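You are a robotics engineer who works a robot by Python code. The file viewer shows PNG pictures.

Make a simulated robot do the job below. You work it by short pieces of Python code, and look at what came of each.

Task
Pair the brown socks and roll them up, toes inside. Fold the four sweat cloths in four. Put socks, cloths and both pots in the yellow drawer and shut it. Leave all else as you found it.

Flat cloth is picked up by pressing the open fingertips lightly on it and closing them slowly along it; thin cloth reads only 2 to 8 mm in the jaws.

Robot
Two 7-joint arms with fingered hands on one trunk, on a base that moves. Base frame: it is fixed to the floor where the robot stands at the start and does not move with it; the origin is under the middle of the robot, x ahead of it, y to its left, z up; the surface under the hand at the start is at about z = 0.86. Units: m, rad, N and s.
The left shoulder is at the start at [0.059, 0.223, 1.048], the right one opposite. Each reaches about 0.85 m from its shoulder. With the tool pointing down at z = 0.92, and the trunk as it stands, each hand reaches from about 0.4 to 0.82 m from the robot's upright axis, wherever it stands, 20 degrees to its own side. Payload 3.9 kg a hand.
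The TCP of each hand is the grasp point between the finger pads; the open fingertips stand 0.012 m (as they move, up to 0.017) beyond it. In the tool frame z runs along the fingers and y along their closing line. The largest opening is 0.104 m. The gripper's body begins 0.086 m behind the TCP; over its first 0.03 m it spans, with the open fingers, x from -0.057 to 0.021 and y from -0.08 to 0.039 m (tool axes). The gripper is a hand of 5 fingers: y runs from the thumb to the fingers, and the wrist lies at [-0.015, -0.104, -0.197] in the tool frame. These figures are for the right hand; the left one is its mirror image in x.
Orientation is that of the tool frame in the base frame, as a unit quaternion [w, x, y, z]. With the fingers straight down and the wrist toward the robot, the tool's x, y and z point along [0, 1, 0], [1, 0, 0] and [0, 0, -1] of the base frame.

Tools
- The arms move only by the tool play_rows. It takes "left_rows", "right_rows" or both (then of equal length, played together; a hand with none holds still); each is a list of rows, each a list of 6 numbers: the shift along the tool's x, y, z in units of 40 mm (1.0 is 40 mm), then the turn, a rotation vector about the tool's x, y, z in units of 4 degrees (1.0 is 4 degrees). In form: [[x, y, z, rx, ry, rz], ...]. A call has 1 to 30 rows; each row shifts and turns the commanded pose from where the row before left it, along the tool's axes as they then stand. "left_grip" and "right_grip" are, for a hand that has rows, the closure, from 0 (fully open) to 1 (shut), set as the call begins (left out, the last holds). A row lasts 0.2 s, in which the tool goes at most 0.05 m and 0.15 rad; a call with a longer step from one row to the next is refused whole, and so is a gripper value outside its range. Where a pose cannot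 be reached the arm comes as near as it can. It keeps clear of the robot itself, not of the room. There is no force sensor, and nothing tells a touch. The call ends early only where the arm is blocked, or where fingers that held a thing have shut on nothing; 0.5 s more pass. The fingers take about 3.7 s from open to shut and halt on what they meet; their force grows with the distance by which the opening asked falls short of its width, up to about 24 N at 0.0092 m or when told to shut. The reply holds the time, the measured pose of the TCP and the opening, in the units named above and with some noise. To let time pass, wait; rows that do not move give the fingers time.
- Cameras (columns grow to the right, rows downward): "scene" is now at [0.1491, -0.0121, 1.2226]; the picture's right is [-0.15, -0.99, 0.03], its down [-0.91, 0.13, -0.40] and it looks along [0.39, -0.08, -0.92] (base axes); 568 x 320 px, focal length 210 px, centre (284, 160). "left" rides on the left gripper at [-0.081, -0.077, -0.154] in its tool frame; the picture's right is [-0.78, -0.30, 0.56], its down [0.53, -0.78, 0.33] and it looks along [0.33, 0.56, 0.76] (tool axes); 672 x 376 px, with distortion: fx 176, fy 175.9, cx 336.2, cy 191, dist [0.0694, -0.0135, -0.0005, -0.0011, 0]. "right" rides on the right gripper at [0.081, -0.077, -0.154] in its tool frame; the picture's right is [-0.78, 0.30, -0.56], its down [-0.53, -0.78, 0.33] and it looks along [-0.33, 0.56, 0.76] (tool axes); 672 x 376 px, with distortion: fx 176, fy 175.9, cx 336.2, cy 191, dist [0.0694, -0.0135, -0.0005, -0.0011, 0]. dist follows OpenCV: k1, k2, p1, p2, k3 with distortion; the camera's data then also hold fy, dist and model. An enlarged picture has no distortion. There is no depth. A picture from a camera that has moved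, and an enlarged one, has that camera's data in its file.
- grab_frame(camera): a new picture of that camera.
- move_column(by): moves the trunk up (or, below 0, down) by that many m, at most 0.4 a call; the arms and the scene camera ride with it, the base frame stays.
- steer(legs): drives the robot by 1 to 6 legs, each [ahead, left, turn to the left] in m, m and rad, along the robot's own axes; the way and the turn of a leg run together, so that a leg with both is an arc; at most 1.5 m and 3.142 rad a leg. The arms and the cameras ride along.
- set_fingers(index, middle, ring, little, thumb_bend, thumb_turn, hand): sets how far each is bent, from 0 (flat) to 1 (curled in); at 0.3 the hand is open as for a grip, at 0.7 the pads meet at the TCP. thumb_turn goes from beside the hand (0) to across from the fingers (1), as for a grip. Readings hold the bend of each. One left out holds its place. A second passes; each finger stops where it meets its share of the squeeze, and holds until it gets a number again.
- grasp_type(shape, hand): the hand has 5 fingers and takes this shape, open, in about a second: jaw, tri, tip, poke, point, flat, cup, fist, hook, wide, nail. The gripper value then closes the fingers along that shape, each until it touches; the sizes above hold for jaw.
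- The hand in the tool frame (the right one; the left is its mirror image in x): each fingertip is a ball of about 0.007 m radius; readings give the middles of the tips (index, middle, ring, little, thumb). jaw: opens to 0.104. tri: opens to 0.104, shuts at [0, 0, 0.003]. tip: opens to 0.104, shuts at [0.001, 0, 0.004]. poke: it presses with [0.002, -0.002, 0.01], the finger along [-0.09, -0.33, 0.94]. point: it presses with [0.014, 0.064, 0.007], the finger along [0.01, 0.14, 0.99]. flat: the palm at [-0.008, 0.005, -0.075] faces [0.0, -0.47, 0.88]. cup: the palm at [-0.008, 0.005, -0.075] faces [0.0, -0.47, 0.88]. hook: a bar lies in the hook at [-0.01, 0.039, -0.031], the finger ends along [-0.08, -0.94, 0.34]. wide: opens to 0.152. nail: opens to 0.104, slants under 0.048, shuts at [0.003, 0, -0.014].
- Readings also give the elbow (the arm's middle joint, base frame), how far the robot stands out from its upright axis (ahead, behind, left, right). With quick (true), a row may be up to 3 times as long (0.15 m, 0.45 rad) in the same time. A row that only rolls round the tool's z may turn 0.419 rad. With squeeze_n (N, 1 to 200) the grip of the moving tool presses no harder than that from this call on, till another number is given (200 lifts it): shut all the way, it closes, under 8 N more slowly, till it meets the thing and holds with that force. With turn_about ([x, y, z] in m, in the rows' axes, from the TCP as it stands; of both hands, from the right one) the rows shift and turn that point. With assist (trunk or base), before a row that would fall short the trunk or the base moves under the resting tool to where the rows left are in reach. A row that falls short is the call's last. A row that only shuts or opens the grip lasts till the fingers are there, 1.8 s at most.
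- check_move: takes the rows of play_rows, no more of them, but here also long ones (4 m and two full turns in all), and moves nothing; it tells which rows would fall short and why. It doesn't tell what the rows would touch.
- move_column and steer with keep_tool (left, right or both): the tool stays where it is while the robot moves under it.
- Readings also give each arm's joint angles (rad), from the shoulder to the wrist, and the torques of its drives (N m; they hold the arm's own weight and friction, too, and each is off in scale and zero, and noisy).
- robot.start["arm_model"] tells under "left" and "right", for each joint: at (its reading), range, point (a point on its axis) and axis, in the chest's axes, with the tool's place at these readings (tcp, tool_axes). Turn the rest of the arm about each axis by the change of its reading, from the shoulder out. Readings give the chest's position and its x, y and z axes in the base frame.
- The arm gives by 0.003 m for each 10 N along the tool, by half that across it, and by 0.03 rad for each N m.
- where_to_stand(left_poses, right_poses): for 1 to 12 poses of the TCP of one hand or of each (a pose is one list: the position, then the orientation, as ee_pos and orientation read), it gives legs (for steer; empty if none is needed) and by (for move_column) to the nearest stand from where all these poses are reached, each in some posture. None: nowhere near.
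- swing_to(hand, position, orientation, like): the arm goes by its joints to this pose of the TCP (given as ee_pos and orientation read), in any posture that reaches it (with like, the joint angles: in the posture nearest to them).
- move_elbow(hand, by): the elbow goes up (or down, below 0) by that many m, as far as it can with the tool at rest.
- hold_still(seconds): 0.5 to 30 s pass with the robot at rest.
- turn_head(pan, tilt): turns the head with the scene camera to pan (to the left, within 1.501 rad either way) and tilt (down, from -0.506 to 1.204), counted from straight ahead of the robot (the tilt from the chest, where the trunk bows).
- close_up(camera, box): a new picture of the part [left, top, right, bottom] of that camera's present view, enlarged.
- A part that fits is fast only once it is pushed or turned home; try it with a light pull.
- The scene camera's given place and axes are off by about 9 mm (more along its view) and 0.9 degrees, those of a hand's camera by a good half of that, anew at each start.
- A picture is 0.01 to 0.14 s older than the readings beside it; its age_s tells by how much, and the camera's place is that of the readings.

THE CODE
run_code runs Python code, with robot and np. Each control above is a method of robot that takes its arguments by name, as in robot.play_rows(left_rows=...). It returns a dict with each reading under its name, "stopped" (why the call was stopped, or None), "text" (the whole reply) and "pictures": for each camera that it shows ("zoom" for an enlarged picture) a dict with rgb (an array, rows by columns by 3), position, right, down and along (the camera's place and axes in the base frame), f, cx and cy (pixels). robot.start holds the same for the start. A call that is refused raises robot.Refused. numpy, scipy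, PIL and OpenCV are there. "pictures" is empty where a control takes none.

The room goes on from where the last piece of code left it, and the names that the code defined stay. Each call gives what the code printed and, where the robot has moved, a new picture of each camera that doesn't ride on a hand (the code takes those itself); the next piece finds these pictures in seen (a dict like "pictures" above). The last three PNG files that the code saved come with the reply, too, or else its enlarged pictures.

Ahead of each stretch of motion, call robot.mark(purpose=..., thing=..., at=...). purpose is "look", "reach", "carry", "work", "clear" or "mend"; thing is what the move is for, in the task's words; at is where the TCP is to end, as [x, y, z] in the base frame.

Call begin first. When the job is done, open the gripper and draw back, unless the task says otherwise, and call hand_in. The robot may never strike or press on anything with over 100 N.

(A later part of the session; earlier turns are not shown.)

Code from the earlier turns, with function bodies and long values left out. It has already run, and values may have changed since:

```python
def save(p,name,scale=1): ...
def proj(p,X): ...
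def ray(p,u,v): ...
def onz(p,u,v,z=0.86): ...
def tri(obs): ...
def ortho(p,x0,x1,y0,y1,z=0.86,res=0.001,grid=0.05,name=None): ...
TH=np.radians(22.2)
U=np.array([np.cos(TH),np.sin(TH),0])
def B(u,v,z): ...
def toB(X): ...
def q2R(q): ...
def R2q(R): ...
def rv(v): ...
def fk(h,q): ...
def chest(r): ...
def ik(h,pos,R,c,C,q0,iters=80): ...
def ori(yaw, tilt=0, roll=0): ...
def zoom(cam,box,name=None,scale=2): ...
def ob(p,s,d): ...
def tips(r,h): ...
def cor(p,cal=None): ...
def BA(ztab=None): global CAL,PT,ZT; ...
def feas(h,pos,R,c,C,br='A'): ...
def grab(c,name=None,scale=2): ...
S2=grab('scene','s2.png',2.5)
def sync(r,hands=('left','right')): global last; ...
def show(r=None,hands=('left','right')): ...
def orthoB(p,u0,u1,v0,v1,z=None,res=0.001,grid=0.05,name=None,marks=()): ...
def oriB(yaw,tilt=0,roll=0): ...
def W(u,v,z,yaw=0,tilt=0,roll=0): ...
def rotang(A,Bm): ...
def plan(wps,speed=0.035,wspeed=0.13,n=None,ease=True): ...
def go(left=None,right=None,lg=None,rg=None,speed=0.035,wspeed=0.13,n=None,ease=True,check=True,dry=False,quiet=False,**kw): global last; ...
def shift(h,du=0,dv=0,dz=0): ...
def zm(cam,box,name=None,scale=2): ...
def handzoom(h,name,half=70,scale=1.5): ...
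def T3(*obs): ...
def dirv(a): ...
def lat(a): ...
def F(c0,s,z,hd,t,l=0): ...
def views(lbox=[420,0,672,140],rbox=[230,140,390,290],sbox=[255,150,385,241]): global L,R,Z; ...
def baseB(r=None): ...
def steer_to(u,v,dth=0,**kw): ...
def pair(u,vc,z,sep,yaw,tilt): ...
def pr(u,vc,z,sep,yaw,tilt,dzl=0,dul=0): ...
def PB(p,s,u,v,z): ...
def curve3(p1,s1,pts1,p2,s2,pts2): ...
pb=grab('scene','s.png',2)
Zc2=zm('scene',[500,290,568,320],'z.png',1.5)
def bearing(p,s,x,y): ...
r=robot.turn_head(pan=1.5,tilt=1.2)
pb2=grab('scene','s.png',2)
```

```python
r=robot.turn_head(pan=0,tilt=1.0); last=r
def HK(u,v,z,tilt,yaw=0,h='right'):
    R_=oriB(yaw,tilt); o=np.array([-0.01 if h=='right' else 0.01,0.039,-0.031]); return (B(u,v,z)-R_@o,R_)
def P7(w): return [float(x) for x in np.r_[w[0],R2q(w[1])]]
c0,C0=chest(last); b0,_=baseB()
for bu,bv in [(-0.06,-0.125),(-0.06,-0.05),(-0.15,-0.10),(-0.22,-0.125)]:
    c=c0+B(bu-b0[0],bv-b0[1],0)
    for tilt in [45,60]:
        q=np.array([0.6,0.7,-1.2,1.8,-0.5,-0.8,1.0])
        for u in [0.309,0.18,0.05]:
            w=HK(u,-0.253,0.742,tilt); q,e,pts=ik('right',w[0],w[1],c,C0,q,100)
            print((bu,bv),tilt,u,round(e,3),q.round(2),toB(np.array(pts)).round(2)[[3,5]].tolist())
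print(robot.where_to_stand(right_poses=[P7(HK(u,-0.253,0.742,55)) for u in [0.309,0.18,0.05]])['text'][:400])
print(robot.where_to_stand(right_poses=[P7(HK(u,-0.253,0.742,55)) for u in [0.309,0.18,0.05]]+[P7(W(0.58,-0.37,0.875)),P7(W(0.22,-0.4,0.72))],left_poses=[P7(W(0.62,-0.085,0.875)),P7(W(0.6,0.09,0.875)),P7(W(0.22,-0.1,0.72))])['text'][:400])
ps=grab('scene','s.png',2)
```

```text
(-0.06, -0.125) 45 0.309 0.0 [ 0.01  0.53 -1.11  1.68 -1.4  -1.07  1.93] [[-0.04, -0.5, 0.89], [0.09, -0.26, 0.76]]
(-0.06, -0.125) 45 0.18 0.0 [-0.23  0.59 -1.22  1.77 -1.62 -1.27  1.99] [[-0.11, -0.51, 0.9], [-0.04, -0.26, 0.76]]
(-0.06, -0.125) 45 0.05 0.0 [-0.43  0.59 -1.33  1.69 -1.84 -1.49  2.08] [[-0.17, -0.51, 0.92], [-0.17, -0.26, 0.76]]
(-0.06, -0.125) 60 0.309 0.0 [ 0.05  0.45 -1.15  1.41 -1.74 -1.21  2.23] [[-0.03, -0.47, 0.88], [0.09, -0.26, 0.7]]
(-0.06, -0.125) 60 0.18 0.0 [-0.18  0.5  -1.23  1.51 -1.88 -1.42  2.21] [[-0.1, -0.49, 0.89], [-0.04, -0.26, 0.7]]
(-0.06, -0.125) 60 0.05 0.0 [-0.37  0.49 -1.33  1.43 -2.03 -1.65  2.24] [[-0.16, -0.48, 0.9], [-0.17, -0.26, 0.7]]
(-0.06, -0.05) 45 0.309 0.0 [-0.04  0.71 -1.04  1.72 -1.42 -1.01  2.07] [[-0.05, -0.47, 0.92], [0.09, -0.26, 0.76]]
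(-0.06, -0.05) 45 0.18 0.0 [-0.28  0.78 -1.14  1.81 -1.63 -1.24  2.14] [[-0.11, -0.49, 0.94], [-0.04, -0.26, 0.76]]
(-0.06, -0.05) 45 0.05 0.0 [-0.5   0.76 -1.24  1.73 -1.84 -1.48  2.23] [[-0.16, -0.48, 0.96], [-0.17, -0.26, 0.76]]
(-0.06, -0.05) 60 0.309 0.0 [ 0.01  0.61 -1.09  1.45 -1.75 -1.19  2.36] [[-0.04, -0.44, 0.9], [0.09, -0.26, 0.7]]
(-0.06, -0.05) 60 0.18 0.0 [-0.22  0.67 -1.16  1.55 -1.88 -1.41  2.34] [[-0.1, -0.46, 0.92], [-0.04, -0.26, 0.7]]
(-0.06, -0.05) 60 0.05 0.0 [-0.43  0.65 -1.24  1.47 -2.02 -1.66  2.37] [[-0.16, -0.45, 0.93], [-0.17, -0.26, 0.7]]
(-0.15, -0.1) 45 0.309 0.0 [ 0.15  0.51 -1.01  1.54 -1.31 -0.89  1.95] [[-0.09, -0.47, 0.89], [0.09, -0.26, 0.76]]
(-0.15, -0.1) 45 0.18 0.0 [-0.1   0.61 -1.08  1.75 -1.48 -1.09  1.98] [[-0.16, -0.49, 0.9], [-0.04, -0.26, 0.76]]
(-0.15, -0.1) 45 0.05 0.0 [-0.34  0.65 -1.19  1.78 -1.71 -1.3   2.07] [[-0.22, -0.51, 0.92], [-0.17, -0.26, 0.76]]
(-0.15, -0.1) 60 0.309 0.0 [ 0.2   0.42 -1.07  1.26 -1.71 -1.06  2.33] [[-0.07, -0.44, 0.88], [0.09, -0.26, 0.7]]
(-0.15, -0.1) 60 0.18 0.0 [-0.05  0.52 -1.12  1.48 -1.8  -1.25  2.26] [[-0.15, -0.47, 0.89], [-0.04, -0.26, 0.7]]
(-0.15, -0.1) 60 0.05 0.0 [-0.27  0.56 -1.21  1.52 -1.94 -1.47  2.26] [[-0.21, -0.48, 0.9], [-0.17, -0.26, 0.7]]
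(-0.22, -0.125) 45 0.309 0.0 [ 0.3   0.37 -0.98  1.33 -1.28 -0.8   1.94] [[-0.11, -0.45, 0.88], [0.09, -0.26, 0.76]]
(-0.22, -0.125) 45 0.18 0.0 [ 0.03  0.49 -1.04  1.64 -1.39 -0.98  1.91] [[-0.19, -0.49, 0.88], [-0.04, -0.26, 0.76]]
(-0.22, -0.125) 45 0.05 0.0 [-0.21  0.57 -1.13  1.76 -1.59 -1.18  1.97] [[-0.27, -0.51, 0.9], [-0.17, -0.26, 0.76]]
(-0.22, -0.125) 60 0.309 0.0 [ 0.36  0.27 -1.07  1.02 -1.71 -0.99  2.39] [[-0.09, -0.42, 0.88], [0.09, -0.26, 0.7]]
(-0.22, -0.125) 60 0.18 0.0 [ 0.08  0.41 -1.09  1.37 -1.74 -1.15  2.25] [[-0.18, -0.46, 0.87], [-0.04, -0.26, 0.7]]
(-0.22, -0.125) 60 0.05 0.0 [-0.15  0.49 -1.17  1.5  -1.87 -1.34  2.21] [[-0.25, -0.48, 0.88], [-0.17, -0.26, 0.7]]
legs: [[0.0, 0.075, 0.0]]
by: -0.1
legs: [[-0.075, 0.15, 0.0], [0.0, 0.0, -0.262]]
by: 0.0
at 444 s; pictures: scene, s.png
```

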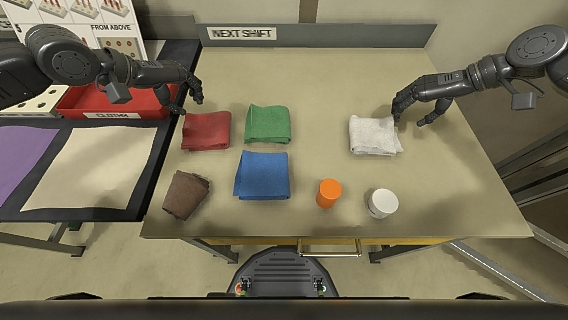

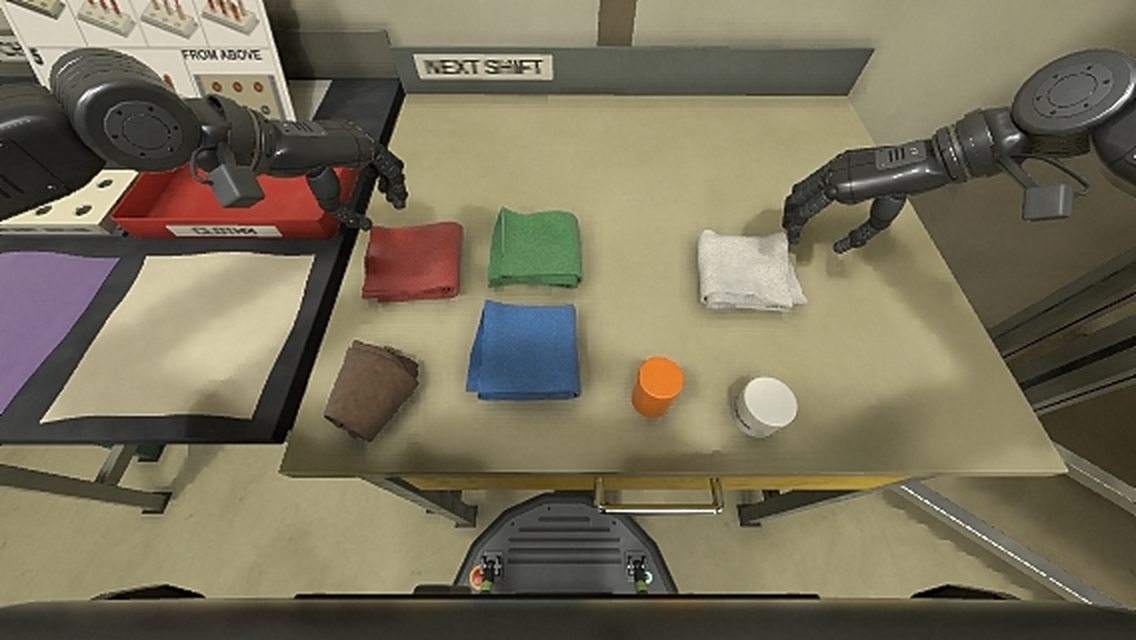

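```python
Zh0=zm('scene',[285,225,375,275],'z0.png',1.7)
robot.mark(purpose='reach',thing='yellow drawer handle',at=HK(0.309,-0.265,0.742,55)[0].tolist())
r=steer_to(-0.06,-0.10); show()
ps=grab('scene','s.png',2); Zh=zm('scene',[290,140,400,205],'z.png',1.7)
```

```text
base (array([-0.05723421, -0.0963143 ]), np.float64(-0.009463093942741141)) None
t 446.3 stopped None base [-0.0166, -0.1108, 0.378] chest [-0.0369, -0.1201, 1.1801] pitch 1.9
left uvz [0.412  0.1233 0.9806] err mm [0. 0. 0.] rot err [0. 0. 0.] gap 0.0321 bend [0.58, 0.58, 0.58, 0.58, 0.57, 1.0]
   tipz [0.9798 0.9802 0.9841 0.9964 0.9742] q [1.614, 1.211, -1.639, 1.972, 1.567, -0.731, -0.03] tau [10.31, -0.1, 5.65, 0.67, -0.14, 1.14, -0.01] elbow [0.1  0.42 1.18]
right uvz [ 0.3869 -0.4277  0.9506] err mm [0. 0. 0.] rot err [0. 0. 0.] gap 0.0428 bend [0.54, 0.54, 0.54, 0.54, 0.53, 1.0]
   tipz [0.9484 0.9484 0.9518 0.9644 0.9464] q [1.473, 1.251, -1.515, 1.618, 2.121, -1.098, -1.061] tau [11.45, 0.97, 7.59, 0.5, 0.58, 0.4, -0.05] elbow [ 0.07 -0.63  1.16]
at 446 s; pictures: scene, z0.png, s.png, z.png
```

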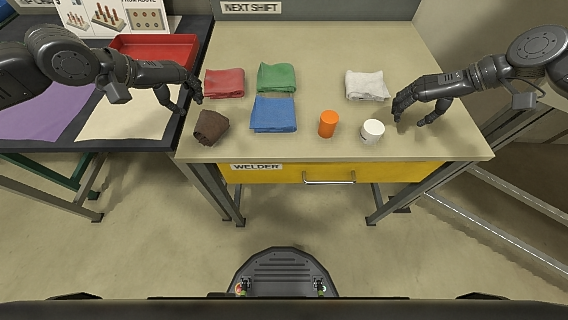

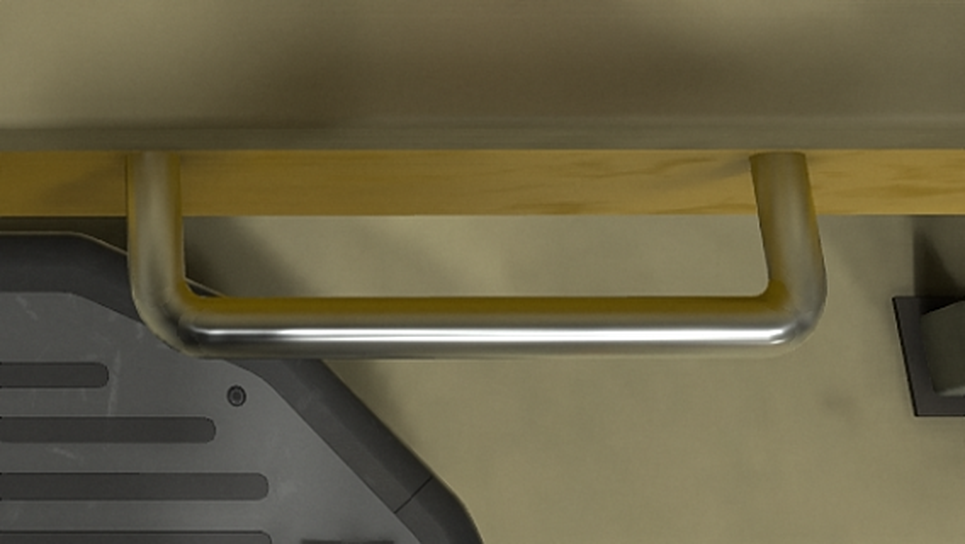

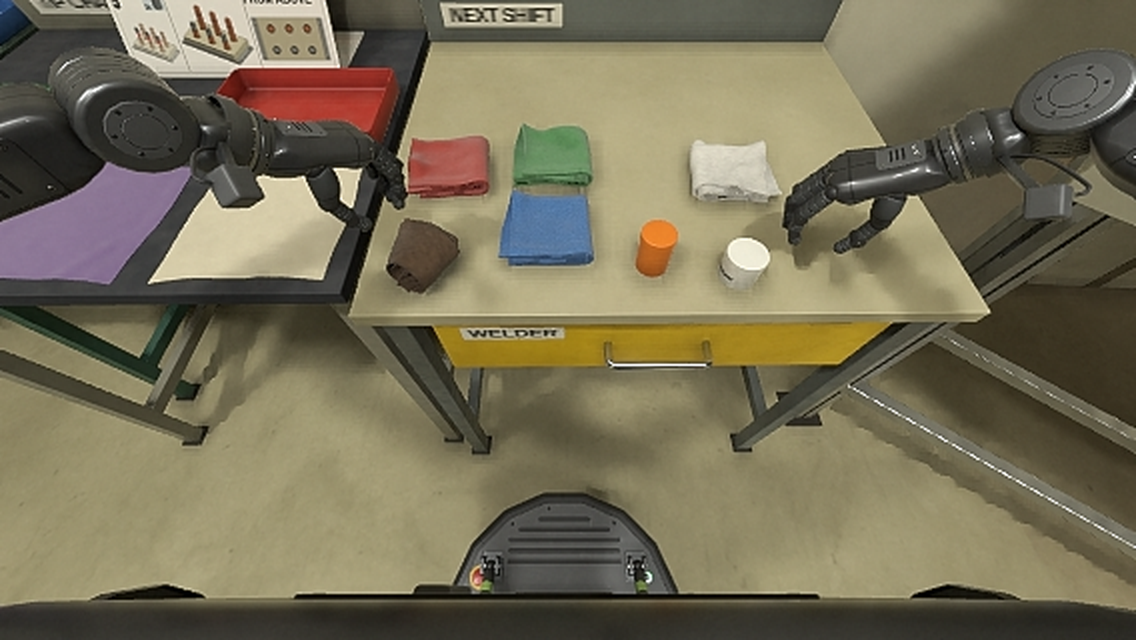

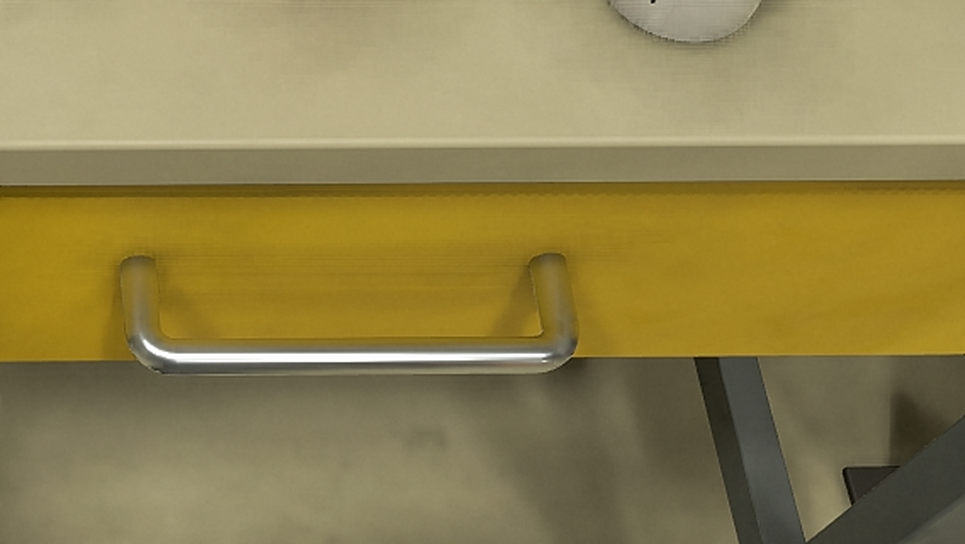

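```python
print('bar left',T3((Zh0,1.7,158,327),(Zh,1.7,144,357)))
print('bar right',T3((Zh0,1.7,798,326),(Zh,1.7,561,355)))
print('root left',T3((Zh0,1.7,153,158),(Zh,1.7,137,268)))
print('root right',T3((Zh0,1.7,778,159),(Zh,1.7,548,266)))
def edge3(p1,s1,a,p2,s2,b):
    # line along v: intersect rays in the u-z plane
    o1=toB(cor(p1)['position']);o2=toB(cor(p2)['position']); d1=PB(p1,s1,*a,0.5)-o1; d2=PB(p2,s2,*b,0.5)-o2
    t=np.linalg.solve(np.c_[d1[[0,2]],-d2[[0,2]]],(o2-o1)[[0,2]]); return (o1+t[0]*d1).round(4),(o2+t[1]*d2).round(4)
print('front bottom',edge3(Zh0,1.7,(480,215),Zh,1.7,(340,359)))
print('bench top edge',edge3(Zh0,1.7,(480,122),Zh,1.7,(340,143)),'bench lower edge',edge3(Zh0,1.7,(480,149),Zh,1.7,(340,184)))
print('bar',edge3(Zh0,1.7,(480,327),Zh,1.7,(350,356)),'dia',np.linalg.norm(PB(Zh0,1.7,480,297,0.745)-PB(Zh0,1.7,480,358,0.745)))
Zd=zm('scene',[190,145,470,210],'z.png',2)
```

```text
bar left (array([ 0.3086, -0.1729,  0.7487]), [0.0, 0.0])
bar right (array([ 0.3083, -0.3316,  0.7476]), [0.0001, 0.0001])
root left (array([ 0.3491, -0.1734,  0.7439]), [0.0003, 0.0003])
root right (array([ 0.3482, -0.3349,  0.7444]), [0.0, 0.0])
front bottom (array([ 0.3484, -0.2744,  0.6589]), array([ 0.3484, -0.2687,  0.6589]))
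bench top edge (array([ 0.3354, -0.2345,  0.8581]), array([ 0.3354, -0.2302,  0.8581])) bench lower edge (array([ 0.3347, -0.2394,  0.8324]), array([ 0.3347, -0.2349,  0.8324]))
bar (array([ 0.3083, -0.2524,  0.7485]), array([ 0.3083, -0.2511,  0.7485])) dia 0.013991783303067521
at 446 s; pictures: z.png
```

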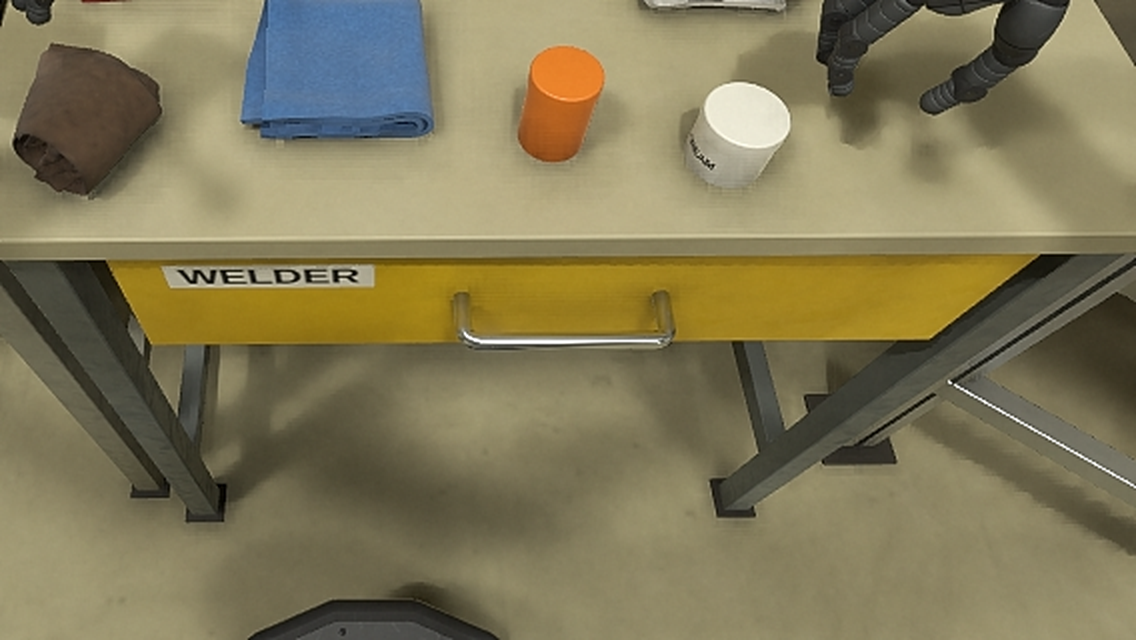

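```python
print('front corners',PB(Zd,2,150,344,0.659),PB(Zd,2,930,338,0.659))
r=robot.grasp_type(shape='hook',hand='right'); last=r
print(r['right_fingertips'],r['right_bend'],r['right_finger_gap'])
Rh=oriB(0,55); o=np.array([-0.01,0.039,-0.031])
print((toB((np.array(r['right_fingertips'])-o)@Rh.T)).round(4))
pre=[W(0.30,-0.40,0.955,45,10),W(0.255,-0.33,0.90,15,32),HK(0.275,-0.268,0.80,55)]
go(right=pre+[HK(0.306,-0.265,0.795,55),HK(0.306,-0.265,0.749,55),HK(0.18,-0.265,0.749,55),HK(0.03,-0.265,0.749,55)],dry=True)
Z=zm('scene',[370,60,500,140],'z.png',1.7)
```

```text
front corners [0.3496 0.0974 0.659 ] [ 0.3486 -0.6034  0.659 ]
[[0.0074, 0.0348, -0.0147], [-0.0092, 0.0399, -0.0081], [-0.0278, 0.0327, -0.0142], [-0.0469, 0.0237, -0.0283], [0.0492, 0.0498, -0.0425]] [0.56, 0.49, 0.55, 0.64, 0.78, 0.16] 0.04
[[ 0.0109  0.0174 -0.0128]
 [ 0.0193  0.0008 -0.0124]
 [ 0.0101 -0.0178 -0.0148]
 [-0.0066 -0.0369 -0.0141]
 [-0.0032  0.0592  0.0154]]
CHECK 26 rows: right hand would fall short: row 8, 9, 10 (row 8: joint 4 at its end (1 is at the shoulder); short by 0.01 m and 0.052 rad; another posture of the arm reaches the last pose; with assist the robot looks for a place from which the rows are in reach)
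at 448 s; pictures: scene, z.png
```

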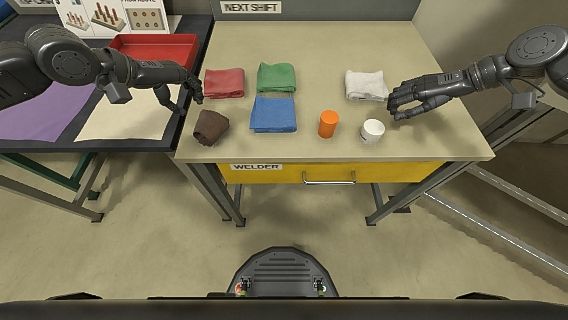

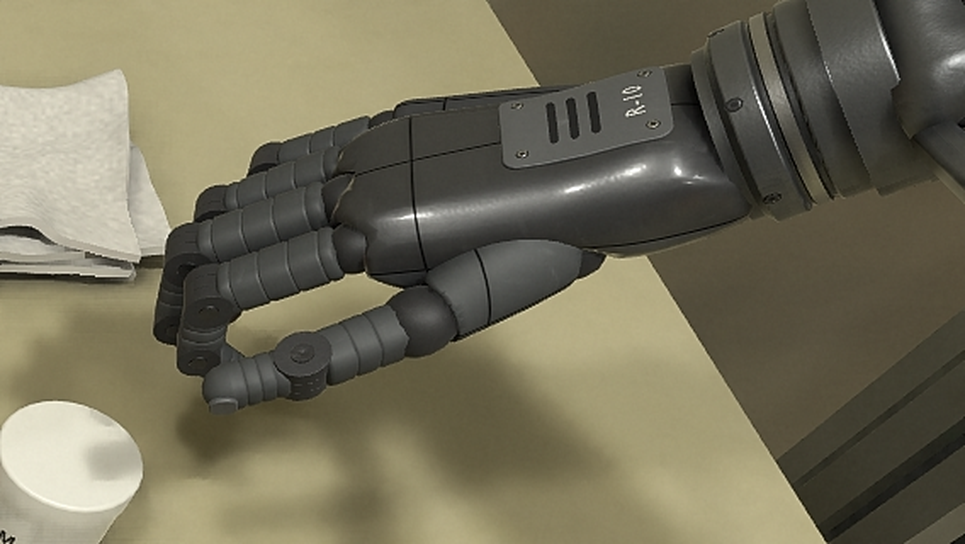

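```python
tail=[HK(0.275,-0.268,0.79,60,3),HK(0.313,-0.265,0.788,60),HK(0.313,-0.265,0.745,60),HK(0.18,-0.265,0.745,60),HK(0.03,-0.265,0.745,60)]
cands={'a':[W(0.29,-0.42,0.945,55,5),W(0.26,-0.37,0.85,30,15),W(0.265,-0.31,0.795,12,38)],
'b':[W(0.30,-0.40,0.95,45,3),W(0.27,-0.34,0.86,15,12),W(0.27,-0.295,0.795,5,36)],
'c':[W(0.29,-0.42,0.945,62,8),W(0.255,-0.38,0.86,48,25),W(0.26,-0.31,0.80,22,45)]}
c,C=chest(last)
for k,p in cands.items():
    print(k); go(right=p+tail,dry=True)
    q=np.array(last['right_joint angles'])
    rows,ends=plan({'right':p+tail[:1]})
    for i,w in enumerate(ends['right']):
        q,e,pts=ik('right',w[0],w[1],c,C,q,60)
        if i%2==0: print('  ',round(e,3),q.round(2),toB(np.array(pts)).round(2)[3])
```

```text
a
CHECK 26 rows: every row is in reach
   0.0 [ 1.47  1.31 -1.52  1.69  2.1  -1.06 -1.01] [ 0.06 -0.63  1.17]
   0.0 [ 1.44  1.55 -1.55  2.01  2.   -0.87 -0.79] [-0.02 -0.65  1.18]
   0.0 [ 1.37  1.69 -1.62  2.22  1.77 -0.59 -0.51] [-0.07 -0.65  1.18]
   0.0 [ 1.34  1.65 -1.94  2.34  0.56 -0.28  0.65] [-0.06 -0.65  1.17]
   0.0 [ 1.34  1.47 -2.28  2.35 -0.72 -0.61  1.87] [-0.01 -0.65  1.15]
   0.0 [ 1.1   1.2  -2.3   2.28 -1.   -1.15  2.11] [ 0.06 -0.62  1.1 ]
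   0.0 [ 0.86  0.91 -2.24  2.07 -1.13 -1.55  2.17] [ 0.1  -0.57  1.03]
   0.0 [ 0.7   0.68 -2.16  1.78 -1.21 -1.77  2.22] [ 0.11 -0.52  0.96]
b
CHECK 27 rows: every row is in reach
   0.0 [ 1.47  1.29 -1.52  1.68  2.1  -1.06 -1.  ] [ 0.06 -0.63  1.17]
   0.0 [ 1.48  1.48 -1.56  1.99  1.91 -0.87 -0.64] [ 0.   -0.65  1.17]
   0.0 [ 1.47  1.59 -1.59  2.24  1.57 -0.74 -0.14] [-0.03 -0.65  1.18]
   0.0 [ 1.36  1.6  -1.71  2.42  0.84 -0.61  0.61] [-0.04 -0.65  1.17]
   0.0 [ 1.19  1.43 -1.86  2.48  0.04 -0.84  1.4 ] [ 0.01 -0.64  1.15]
   0.0 [ 0.92  1.24 -1.92  2.41 -0.59 -1.12  1.8 ] [ 0.05 -0.63  1.1 ]
   0.0 [ 0.72  1.01 -1.95  2.22 -0.97 -1.41  1.98] [ 0.07 -0.59  1.03]
   0.0 [ 0.59  0.81 -1.95  1.92 -1.23 -1.58  2.12] [ 0.07 -0.55  0.97]
   0.0 [ 0.53  0.69 -1.94  1.71 -1.34 -1.67  2.2 ] [ 0.07 -0.52  0.94]
c
CHECK 26 rows: right hand would fall short: row 13, 17, 18, 19, 20, 21, 22, 23, 24, 25, 26 (row 13: the arm would meet the robot's body; short by 0.006 m and 0.035 rad; another posture of the arm reaches the last pose; with assist the robot looks for a place from which the rows are in reach)
   0.0 [ 1.47  1.3  -1.52  1.68  2.12 -1.07 -1.04] [ 0.06 -0.63  1.17]
   0.0 [ 1.42  1.53 -1.54  1.96  2.11 -0.9  -0.96] [-0.01 -0.65  1.17]
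   0.0 [ 1.34  1.69 -1.65  2.13  2.21 -0.59 -1.07] [-0.07 -0.65  1.18]
   0.0 [ 1.82  1.71 -2.48  2.16  2.83 -0.23 -1.85] [-0.08 -0.65  1.16]
   0.058 [ 1.86  1.83 -2.54  2.31  2.83 -0.03 -1.86] [-0.11 -0.64  1.15]
   0.0 [ 1.22  1.19 -2.51  2.16  1.78  1.13 -0.78] [ 0.07 -0.62  1.11]
   0.0 [ 0.93  0.9  -2.37  2.01  1.88  1.56 -0.88] [ 0.11 -0.57  1.03]
   0.0 [ 0.74  0.66 -2.22  1.77  1.94  1.8  -0.9 ] [ 0.12 -0.51  0.97]
at 448 s; pictures: scene
```

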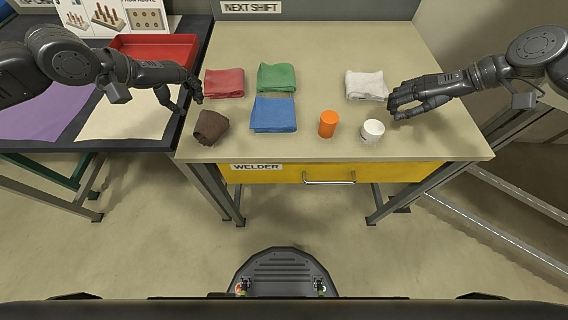

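```python
r=robot.set_fingers(little=0.95,hand='right'); last=r
print(r['right_fingertips'],r['right_bend'])
print((toB((np.array(r['right_fingertips'])-o)@oriB(0,60).T)).round(4))
p=[W(0.295,-0.41,0.948,47,3),W(0.262,-0.36,0.855,18,12),W(0.262,-0.30,0.793,6,37),HK(0.29,-0.266,0.785,60,0)]
ok=go(right=p+[HK(0.313,-0.265,0.782,60),HK(0.313,-0.265,0.747,60),HK(0.18,-0.265,0.747,60),HK(0.03,-0.265,0.747,60)],dry=True)
if ok: go(right=p)
R=zm('right',[200,100,440,300],'r.png',1.5); Z=zm('scene',[290,150,390,230],'z.png',1.7)
```

```text
[[0.0089, 0.0328, -0.0169], [-0.01, 0.0371, -0.0099], [-0.028, 0.0316, -0.0155], [-0.0464, 0.0072, -0.035], [0.0489, 0.048, -0.0417]] [0.59, 0.53, 0.58, 0.76, 0.76, 0.14]
[[ 0.0091  0.0189 -0.0124]
 [ 0.0173 -0.     -0.0122]
 [ 0.0097 -0.018  -0.0142]
 [-0.0194 -0.0364 -0.0255]
 [-0.0048  0.0589  0.0131]]
CHECK 27 rows: every row is in reach
t 453.8 stopped None base [-0.0165, -0.1108, 0.378] chest [-0.0367, -0.1189, 1.1801] pitch 1.9
right uvz [ 0.299  -0.2554  0.7356] err mm [ 1.6  0.6 -0.1] rot err [ 0.   0.2 -0.4] gap 0.0354 bend [0.59, 0.53, 0.58, 0.95, 0.76, 0.14]
   tipz [0.7724 0.7727 0.7708 0.7535 0.7978] q [0.583, 0.637, -1.972, 1.669, -1.253, -1.719, 2.204] tau [7.35, 3.52, 3.04, 4.02, -0.79, -0.65, 0.0] elbow [ 0.09 -0.5   0.94]
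at 454 s; pictures: scene, r.png, z.png
```

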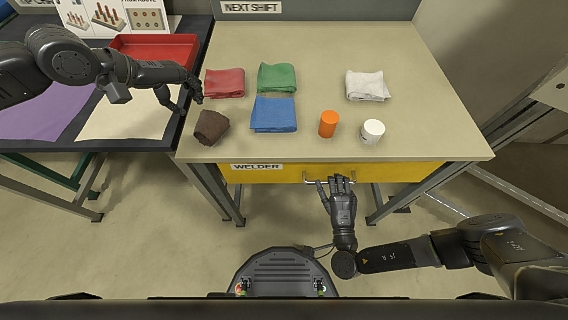

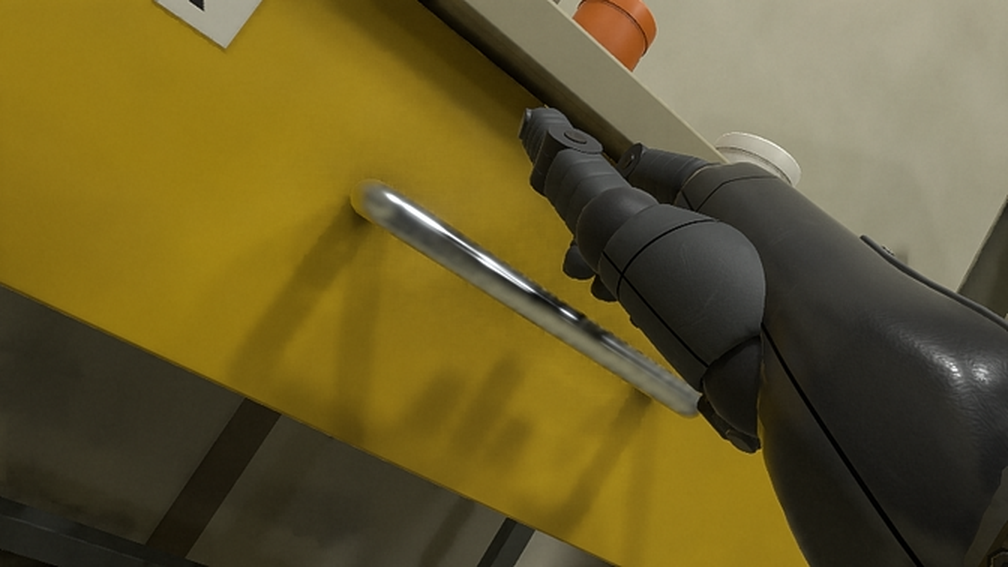

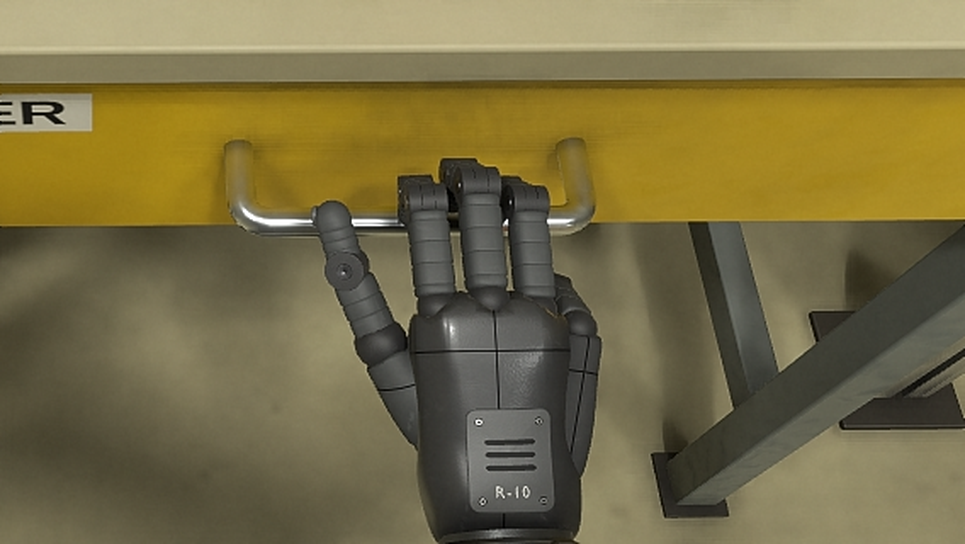

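```python
print(toB(tips(last,'right')).round(4))
# bar as a line along v: intersect the scene ray and the hand camera ray in the u-z plane
def ray(p,s,x,y):
    q=cor(p); d=q['along']+((x+0.5)/s-q['cx'])/q['f']*np.array(q['right'])+((y+0.5)/s-q['cy'])/q['f']*np.array(q['down']); return toB(np.array(q['position'])),toB(d)
def line_uz(r1,r2):
    t=np.linalg.solve(np.c_[r1[1][[0,2]],-r2[1][[0,2]]],(r2[0]-r1[0])[[0,2]]); return (r1[0]+t[0]*r1[1]).round(4),(r2[0]+t[1]*r2[1]).round(4)
print(line_uz(ray(Z,1.7,290,222),ray(R,1.5,450,256)),line_uz(ray(Z,1.7,380,223),ray(R,1.5,620,364)))
print('bottom edge',line_uz(ray(Z,1.7,150,225),ray(R,1.5,250,400)))
```

```text
[[ 0.3007 -0.2463  0.7724]
 [ 0.309  -0.2652  0.7727]
 [ 0.3015 -0.2832  0.7708]
 [ 0.2412 -0.2924  0.7535]
 [ 0.2865 -0.2063  0.7978]]
(array([ 0.3088, -0.1949,  0.7484]), array([ 0.3088, -0.2062,  0.7484])) (array([ 0.3079, -0.2369,  0.7483]), array([ 0.3079, -0.2875,  0.7483]))
bottom edge (array([ 0.3488, -0.134 ,  0.6596]), array([ 0.3488, -0.1785,  0.6596]))
at 454 s; pictures: none, as the robot has not moved
```

```python
go(right=[HK(0.3125,-0.265,0.779,60),HK(0.313,-0.265,0.765,60),HK(0.3125,-0.265,0.748,60)],speed=0.012)
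Z0=zm('scene',[290,150,390,230],'z0.png',1.5)
print(toB(tips(last,'right')).round(4))
robot.mark(purpose='work',thing='yellow drawer, pull open',at=HK(0.05,-0.265,0.748,60)[0].tolist())
go(right=[HK(0.29,-0.265,0.748,60),HK(0.165,-0.265,0.748,60)],speed=0.016)
print(toB(tips(last,'right')).round(4))
ps=grab('scene','s.png',2)
```

```text
t 455.5 stopped None base [-0.0165, -0.1108, 0.378] chest [-0.0375, -0.1188, 1.18] pitch 1.8
right uvz [ 0.3215 -0.2538  0.7009] err mm [1.7 1.2 2.2] rot err [-0.2  0.4  0. ] gap 0.0361 bend [0.59, 0.53, 0.58, 0.95, 0.76, 0.13]
   tipz [0.7378 0.738  0.7359 0.7183 0.7658] q [0.572, 0.557, -1.958, 1.473, -1.222, -1.674, 2.321] tau [5.69, 3.79, 2.22, 2.46, 0.12, -0.11, -0.29] elbow [ 0.1  -0.48  0.93]
[[ 0.3231 -0.245   0.7378]
 [ 0.3314 -0.2639  0.738 ]
 [ 0.324  -0.2819  0.7359]
 [ 0.2637 -0.2909  0.7183]
 [ 0.3083 -0.2064  0.7658]]
t 458.3 stopped None base [-0.0165, -0.1108, 0.378] chest [-0.0362, -0.1185, 1.1797] pitch 1.9
right uvz [ 0.1791 -0.2538  0.6993] err mm [6.7 1.2 0.6] rot err [0.6 0.2 0. ] gap 0.0351 bend [0.57, 0.53, 0.55, 0.95, 0.76, 0.13]
   tipz [0.7382 0.7363 0.736  0.7176 0.7637] q [0.143, 0.639, -1.735, 1.585, -1.587, -1.726, 2.199] tau [-5.16, 4.64, -2.7, 3.11, -0.16, -0.28, -0.08] elbow [-0.02 -0.5   0.9 ]
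[[ 0.1829 -0.2462  0.7382]
 [ 0.1895 -0.2638  0.7363]
 [ 0.184  -0.2818  0.736 ]
 [ 0.1214 -0.2906  0.7176]
 [ 0.1673 -0.2045  0.7637]]
at 458 s; pictures: scene, z0.png, s.png
```

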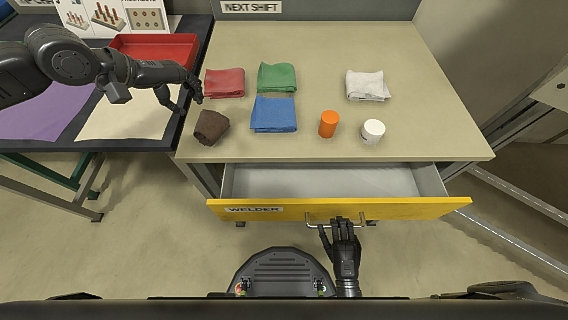

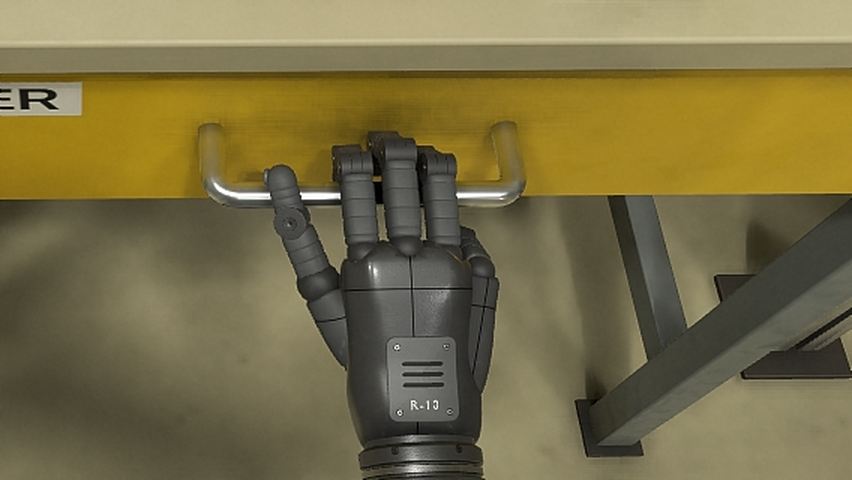

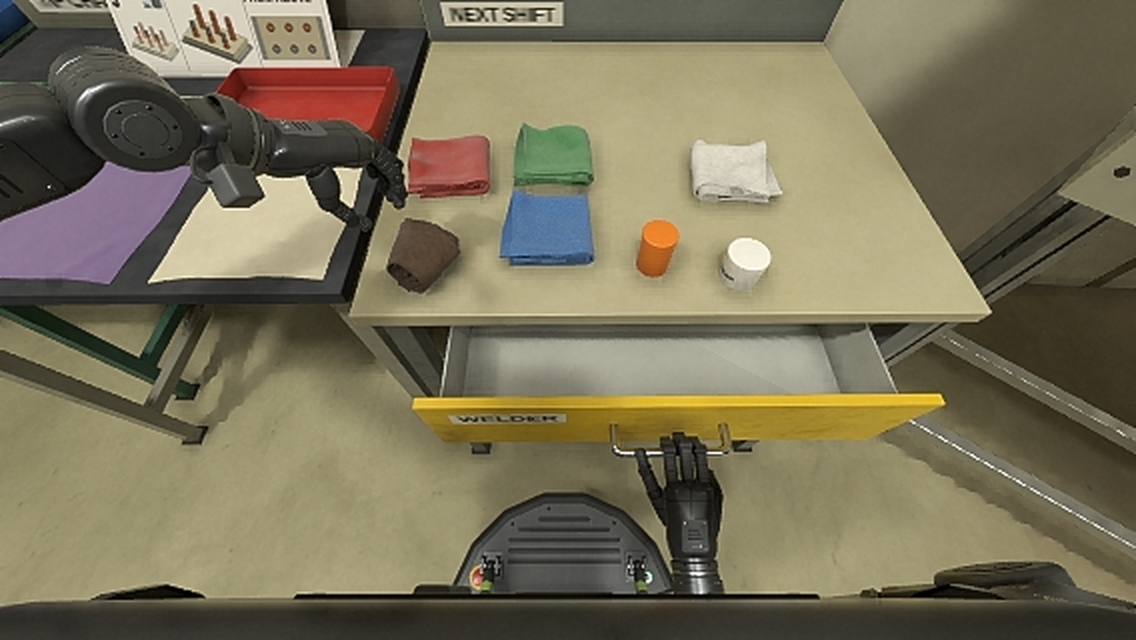

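```python
go(right=[HK(0.085,-0.265,0.748,60)],speed=0.016)
ps=grab('scene','s.png',2); print(toB(tips(last,'right')).round(4))
```

```text
t 460.2 stopped None base [-0.0165, -0.1108, 0.378] chest [-0.0368, -0.1182, 1.1801] pitch 1.9
right uvz [ 0.0986 -0.254   0.6993] err mm [6.3 1.  0.6] rot err [ 0.6  0.2 -0. ] gap 0.0351 bend [0.57, 0.53, 0.55, 0.95, 0.76, 0.13]
   tipz [0.7378 0.7362 0.736  0.7177 0.7637] q [-0.131, 0.634, -1.585, 1.546, -1.803, -1.74, 2.21] tau [-8.09, 4.87, -3.73, 1.73, 0.14, -0.59, -0.11] elbow [-0.09 -0.5   0.91]
[[ 0.1022 -0.2455  0.7378]
 [ 0.1091 -0.264   0.7362]
 [ 0.1036 -0.2819  0.736 ]
 [ 0.041  -0.2909  0.7177]
 [ 0.0868 -0.2046  0.7637]]
at 460 s; pictures: scene, s.png
```

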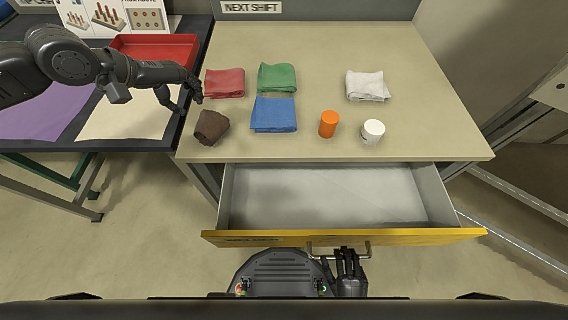

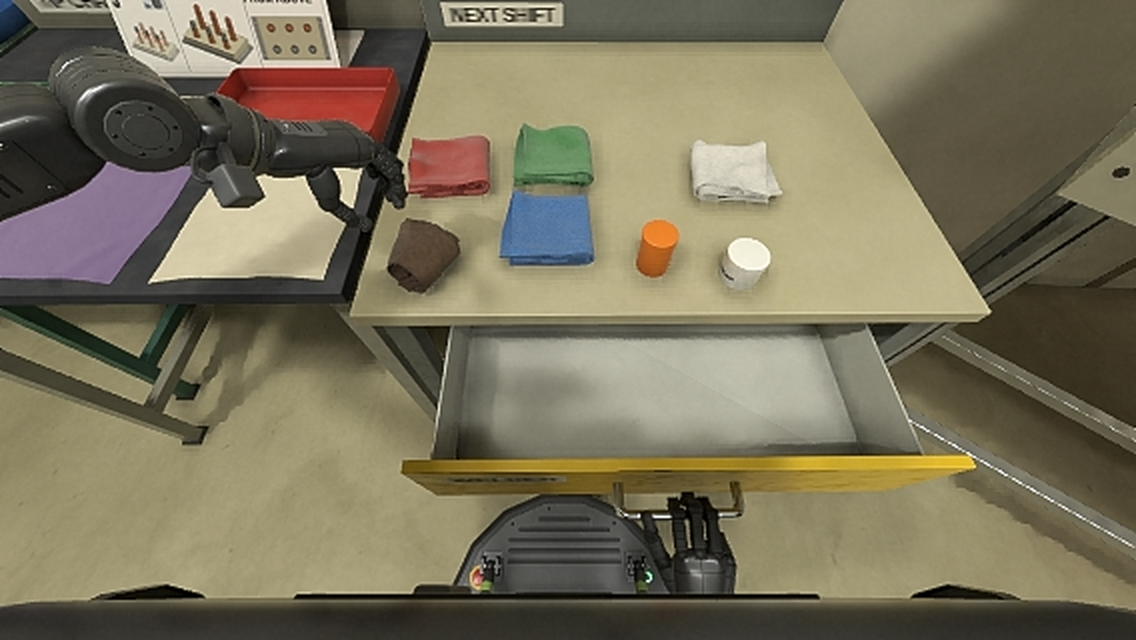

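```python
Zd=zm('scene',[190,150,500,250],'z.png',2)
print('front top',PB(ps,2,403,462,0.829),PB(ps,2,973,458,0.829),PB(ps,2,690,470,0.829))
for z in [0.80,0.81,0.82]: print('wall tops',z,PB(ps,2,451,327,z),PB(ps,2,434,458,z),PB(ps,2,868,326,z),PB(ps,2,921,453,z))
for z in [0.665,0.675,0.685]: print('floor',z,PB(ps,2,471,335,z),PB(ps,2,457,457,z),PB(ps,2,820,332,z),PB(ps,2,862,452,z))
U=0.02
ex=[HK(U,-0.265,0.748,60),HK(U+0.005,-0.265,0.785,60),W(0.02,-0.33,0.80,12,42),W(0.06,-0.42,0.875,32,18),W(0.20,-0.42,0.94,45,8),W(0.33,-0.36,0.97,55,8)]
go(right=ex,dry=True)
c,C=chest(last); q=np.array(last['right_joint angles']); rows,ends=plan({'right':ex})
for i,w in enumerate(ends['right']):
    q,e,pts=ik('right',w[0],w[1],c,C,q,60)
    if i%2==0: print('  ',i,round(e,3),q.round(2),toB(np.array(pts)).round(2)[[3,5]].tolist())
```

```text
Traceback (most recent call last):
  File "code147", line 2, in <module>
    print('front top',PB(ps,2,403,462,0.829),PB(ps,2,973,458,0.829),PB(ps,2,690,470,0.829))
                      ~~^^^^^^^^^^^^^^^^^^^^
  File "code58", line 2, in PB
    def PB(p,s,u,v,z): return toB(onz(cor(p),(u+0.5)/s,(v+0.5)/s,z)).round(4)
                                  ~~~^^^^^^^^^^^^^^^^^^^^^^^^^^^^^^
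  File "code3", line 24, in onz
    o,d=ray(p,u,v); return o+d*(z-o[2])/d[2]
        ~~~^^^^^^^
TypeError: ray() missing 1 required positional argument: 'y'
at 460 s; pictures: z.png
```

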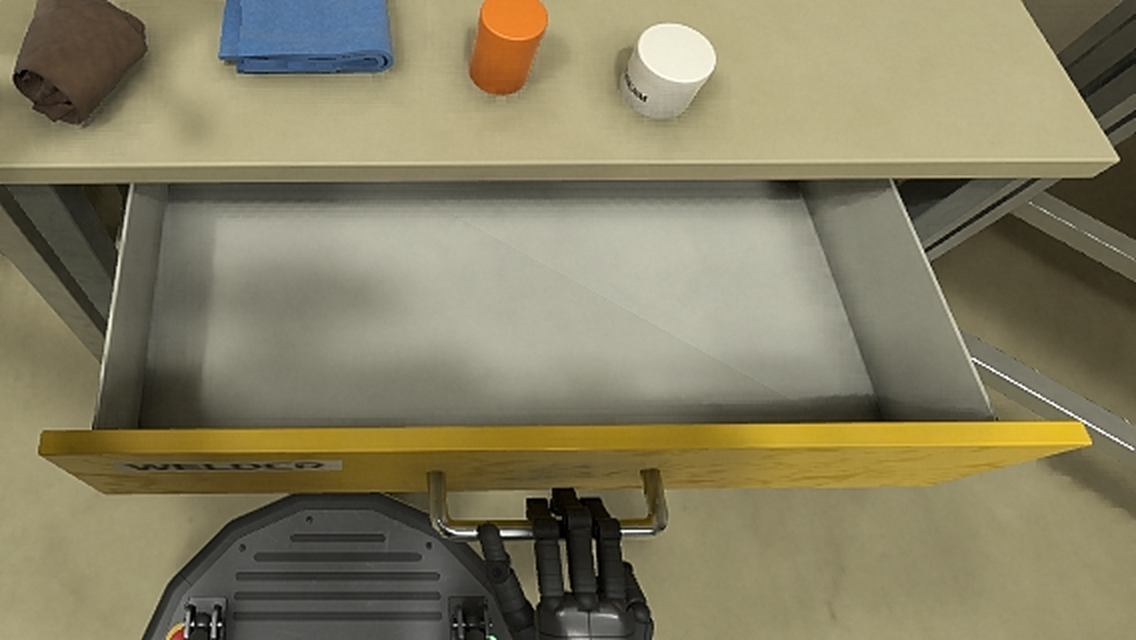

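```python
import linecache
src=''.join(linecache.getlines('code3')); i=src.index('def ray('); j=src.index('\ndef ',i+5); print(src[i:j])
rayB=ray
exec(src[i:j])
print('front top',PB(ps,2,403,462,0.829),PB(ps,2,973,458,0.829),PB(ps,2,690,470,0.829))
for z in [0.80,0.81,0.82]: print('wall tops',z,PB(Zd,2,133,185,z),PB(Zd,2,95,425,z),PB(Zd,2,893,181,z),PB(Zd,2,996,418,z))
for z in [0.665,0.675,0.685]: print('floor',z,PB(Zd,2,166,205,z),PB(Zd,2,139,422,z),PB(Zd,2,803,198,z),PB(Zd,2,879,415,z))
U=0.02
ex=[HK(U,-0.265,0.748,60),HK(U+0.005,-0.265,0.785,60),W(0.02,-0.33,0.80,12,42),W(0.06,-0.42,0.875,32,18),W(0.20,-0.42,0.94,45,8),W(0.33,-0.36,0.97,55,8)]
go(right=ex,dry=True)
c,C=chest(last); q=np.array(last['right_joint angles']); rows,ends=plan({'right':ex})
for i,w in enumerate(ends['right']):
    q,e,pts=ik('right',w[0],w[1],c,C,q,60)
    if i%2==0: print('  ',i,round(e,3),q.round(2),toB(np.array(pts)).round(2)[[3,5]].tolist())
```

```text
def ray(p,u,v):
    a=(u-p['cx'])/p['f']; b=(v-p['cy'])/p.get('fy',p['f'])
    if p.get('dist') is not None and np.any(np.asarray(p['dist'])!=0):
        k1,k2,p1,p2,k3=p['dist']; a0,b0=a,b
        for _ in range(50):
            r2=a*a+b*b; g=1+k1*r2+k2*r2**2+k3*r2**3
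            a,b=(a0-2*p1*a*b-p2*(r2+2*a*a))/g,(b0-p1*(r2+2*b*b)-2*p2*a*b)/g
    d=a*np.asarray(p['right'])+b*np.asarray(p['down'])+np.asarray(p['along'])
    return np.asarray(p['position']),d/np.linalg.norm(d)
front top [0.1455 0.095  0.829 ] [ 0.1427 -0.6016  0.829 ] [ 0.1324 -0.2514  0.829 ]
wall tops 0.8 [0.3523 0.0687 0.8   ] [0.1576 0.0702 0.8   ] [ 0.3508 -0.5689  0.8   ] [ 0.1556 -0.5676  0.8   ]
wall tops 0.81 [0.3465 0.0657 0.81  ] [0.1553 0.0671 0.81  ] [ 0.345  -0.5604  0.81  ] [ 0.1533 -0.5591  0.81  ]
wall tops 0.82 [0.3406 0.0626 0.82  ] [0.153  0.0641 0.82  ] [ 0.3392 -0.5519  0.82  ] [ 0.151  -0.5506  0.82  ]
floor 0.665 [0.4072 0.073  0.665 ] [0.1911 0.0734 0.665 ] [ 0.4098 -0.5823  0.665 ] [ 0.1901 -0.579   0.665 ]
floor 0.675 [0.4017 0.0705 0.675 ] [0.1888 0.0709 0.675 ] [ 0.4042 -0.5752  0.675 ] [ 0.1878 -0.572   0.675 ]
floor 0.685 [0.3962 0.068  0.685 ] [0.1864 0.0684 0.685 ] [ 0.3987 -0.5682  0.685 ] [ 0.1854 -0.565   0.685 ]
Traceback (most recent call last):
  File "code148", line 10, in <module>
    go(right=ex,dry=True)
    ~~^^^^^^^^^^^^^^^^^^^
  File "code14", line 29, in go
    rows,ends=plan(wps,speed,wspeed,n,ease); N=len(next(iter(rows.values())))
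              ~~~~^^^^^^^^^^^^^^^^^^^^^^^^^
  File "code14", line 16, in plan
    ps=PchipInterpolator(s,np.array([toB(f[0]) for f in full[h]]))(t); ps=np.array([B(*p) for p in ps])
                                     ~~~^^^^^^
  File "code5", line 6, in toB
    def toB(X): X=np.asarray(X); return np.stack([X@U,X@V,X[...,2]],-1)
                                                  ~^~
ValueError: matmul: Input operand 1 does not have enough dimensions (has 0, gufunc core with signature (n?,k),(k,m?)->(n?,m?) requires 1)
at 460 s; pictures: none, as the robot has not moved
```

```python
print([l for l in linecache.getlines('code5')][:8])
U=np.array([np.cos(TH),np.sin(TH),0.0])
print(toB(B(0.3,0.1,0.5)))
ub=0.02
ex=[HK(ub,-0.265,0.748,60),HK(ub+0.005,-0.265,0.785,60),W(0.02,-0.33,0.80,12,42),W(0.06,-0.42,0.875,32,18),W(0.20,-0.42,0.94,45,8),W(0.33,-0.36,0.97,55,8)]
go(right=ex,dry=True)
c,C=chest(last); q=np.array(last['right_joint angles']); rows,ends=plan({'right':ex})
for i,w in enumerate(ends['right']):
    q,e,pts=ik('right',w[0],w[1],c,C,q,60)
    if i%2==0: print('  ',i,round(e,3),q.round(2),toB(np.array(pts)).round(2)[[3,5]].tolist())
```

```text
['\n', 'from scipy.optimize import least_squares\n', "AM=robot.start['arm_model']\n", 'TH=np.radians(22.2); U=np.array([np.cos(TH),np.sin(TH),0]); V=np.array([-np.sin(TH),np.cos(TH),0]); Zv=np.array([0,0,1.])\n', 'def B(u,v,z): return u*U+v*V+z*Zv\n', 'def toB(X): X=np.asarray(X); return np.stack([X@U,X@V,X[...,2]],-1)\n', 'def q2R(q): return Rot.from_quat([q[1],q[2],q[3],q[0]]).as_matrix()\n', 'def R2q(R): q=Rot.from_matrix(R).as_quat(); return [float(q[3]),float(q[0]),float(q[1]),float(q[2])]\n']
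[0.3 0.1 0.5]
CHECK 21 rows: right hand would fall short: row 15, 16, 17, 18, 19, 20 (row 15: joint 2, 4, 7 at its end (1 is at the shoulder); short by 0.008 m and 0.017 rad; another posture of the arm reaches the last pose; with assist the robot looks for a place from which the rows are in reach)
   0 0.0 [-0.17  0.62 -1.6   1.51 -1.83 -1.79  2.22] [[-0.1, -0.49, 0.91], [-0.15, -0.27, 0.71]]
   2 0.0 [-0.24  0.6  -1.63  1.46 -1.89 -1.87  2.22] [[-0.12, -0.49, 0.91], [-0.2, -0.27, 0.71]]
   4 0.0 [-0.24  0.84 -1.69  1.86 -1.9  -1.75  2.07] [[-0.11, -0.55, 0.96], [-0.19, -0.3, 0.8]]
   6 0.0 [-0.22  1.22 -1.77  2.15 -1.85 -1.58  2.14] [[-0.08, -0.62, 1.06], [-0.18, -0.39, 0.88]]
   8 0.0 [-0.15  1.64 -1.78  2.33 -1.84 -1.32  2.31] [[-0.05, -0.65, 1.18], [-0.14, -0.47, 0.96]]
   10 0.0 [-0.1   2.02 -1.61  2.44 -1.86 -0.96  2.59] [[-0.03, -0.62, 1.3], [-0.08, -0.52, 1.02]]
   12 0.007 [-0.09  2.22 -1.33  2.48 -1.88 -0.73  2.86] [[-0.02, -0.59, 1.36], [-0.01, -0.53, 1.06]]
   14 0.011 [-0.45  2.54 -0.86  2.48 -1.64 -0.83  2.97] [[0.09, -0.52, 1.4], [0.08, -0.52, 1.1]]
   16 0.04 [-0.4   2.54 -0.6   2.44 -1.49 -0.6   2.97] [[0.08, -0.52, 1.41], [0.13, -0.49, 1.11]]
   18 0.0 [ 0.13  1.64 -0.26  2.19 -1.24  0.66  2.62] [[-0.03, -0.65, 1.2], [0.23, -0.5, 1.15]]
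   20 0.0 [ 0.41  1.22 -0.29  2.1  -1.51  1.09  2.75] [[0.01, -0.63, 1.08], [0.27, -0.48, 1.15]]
at 460 s; pictures: scene
```

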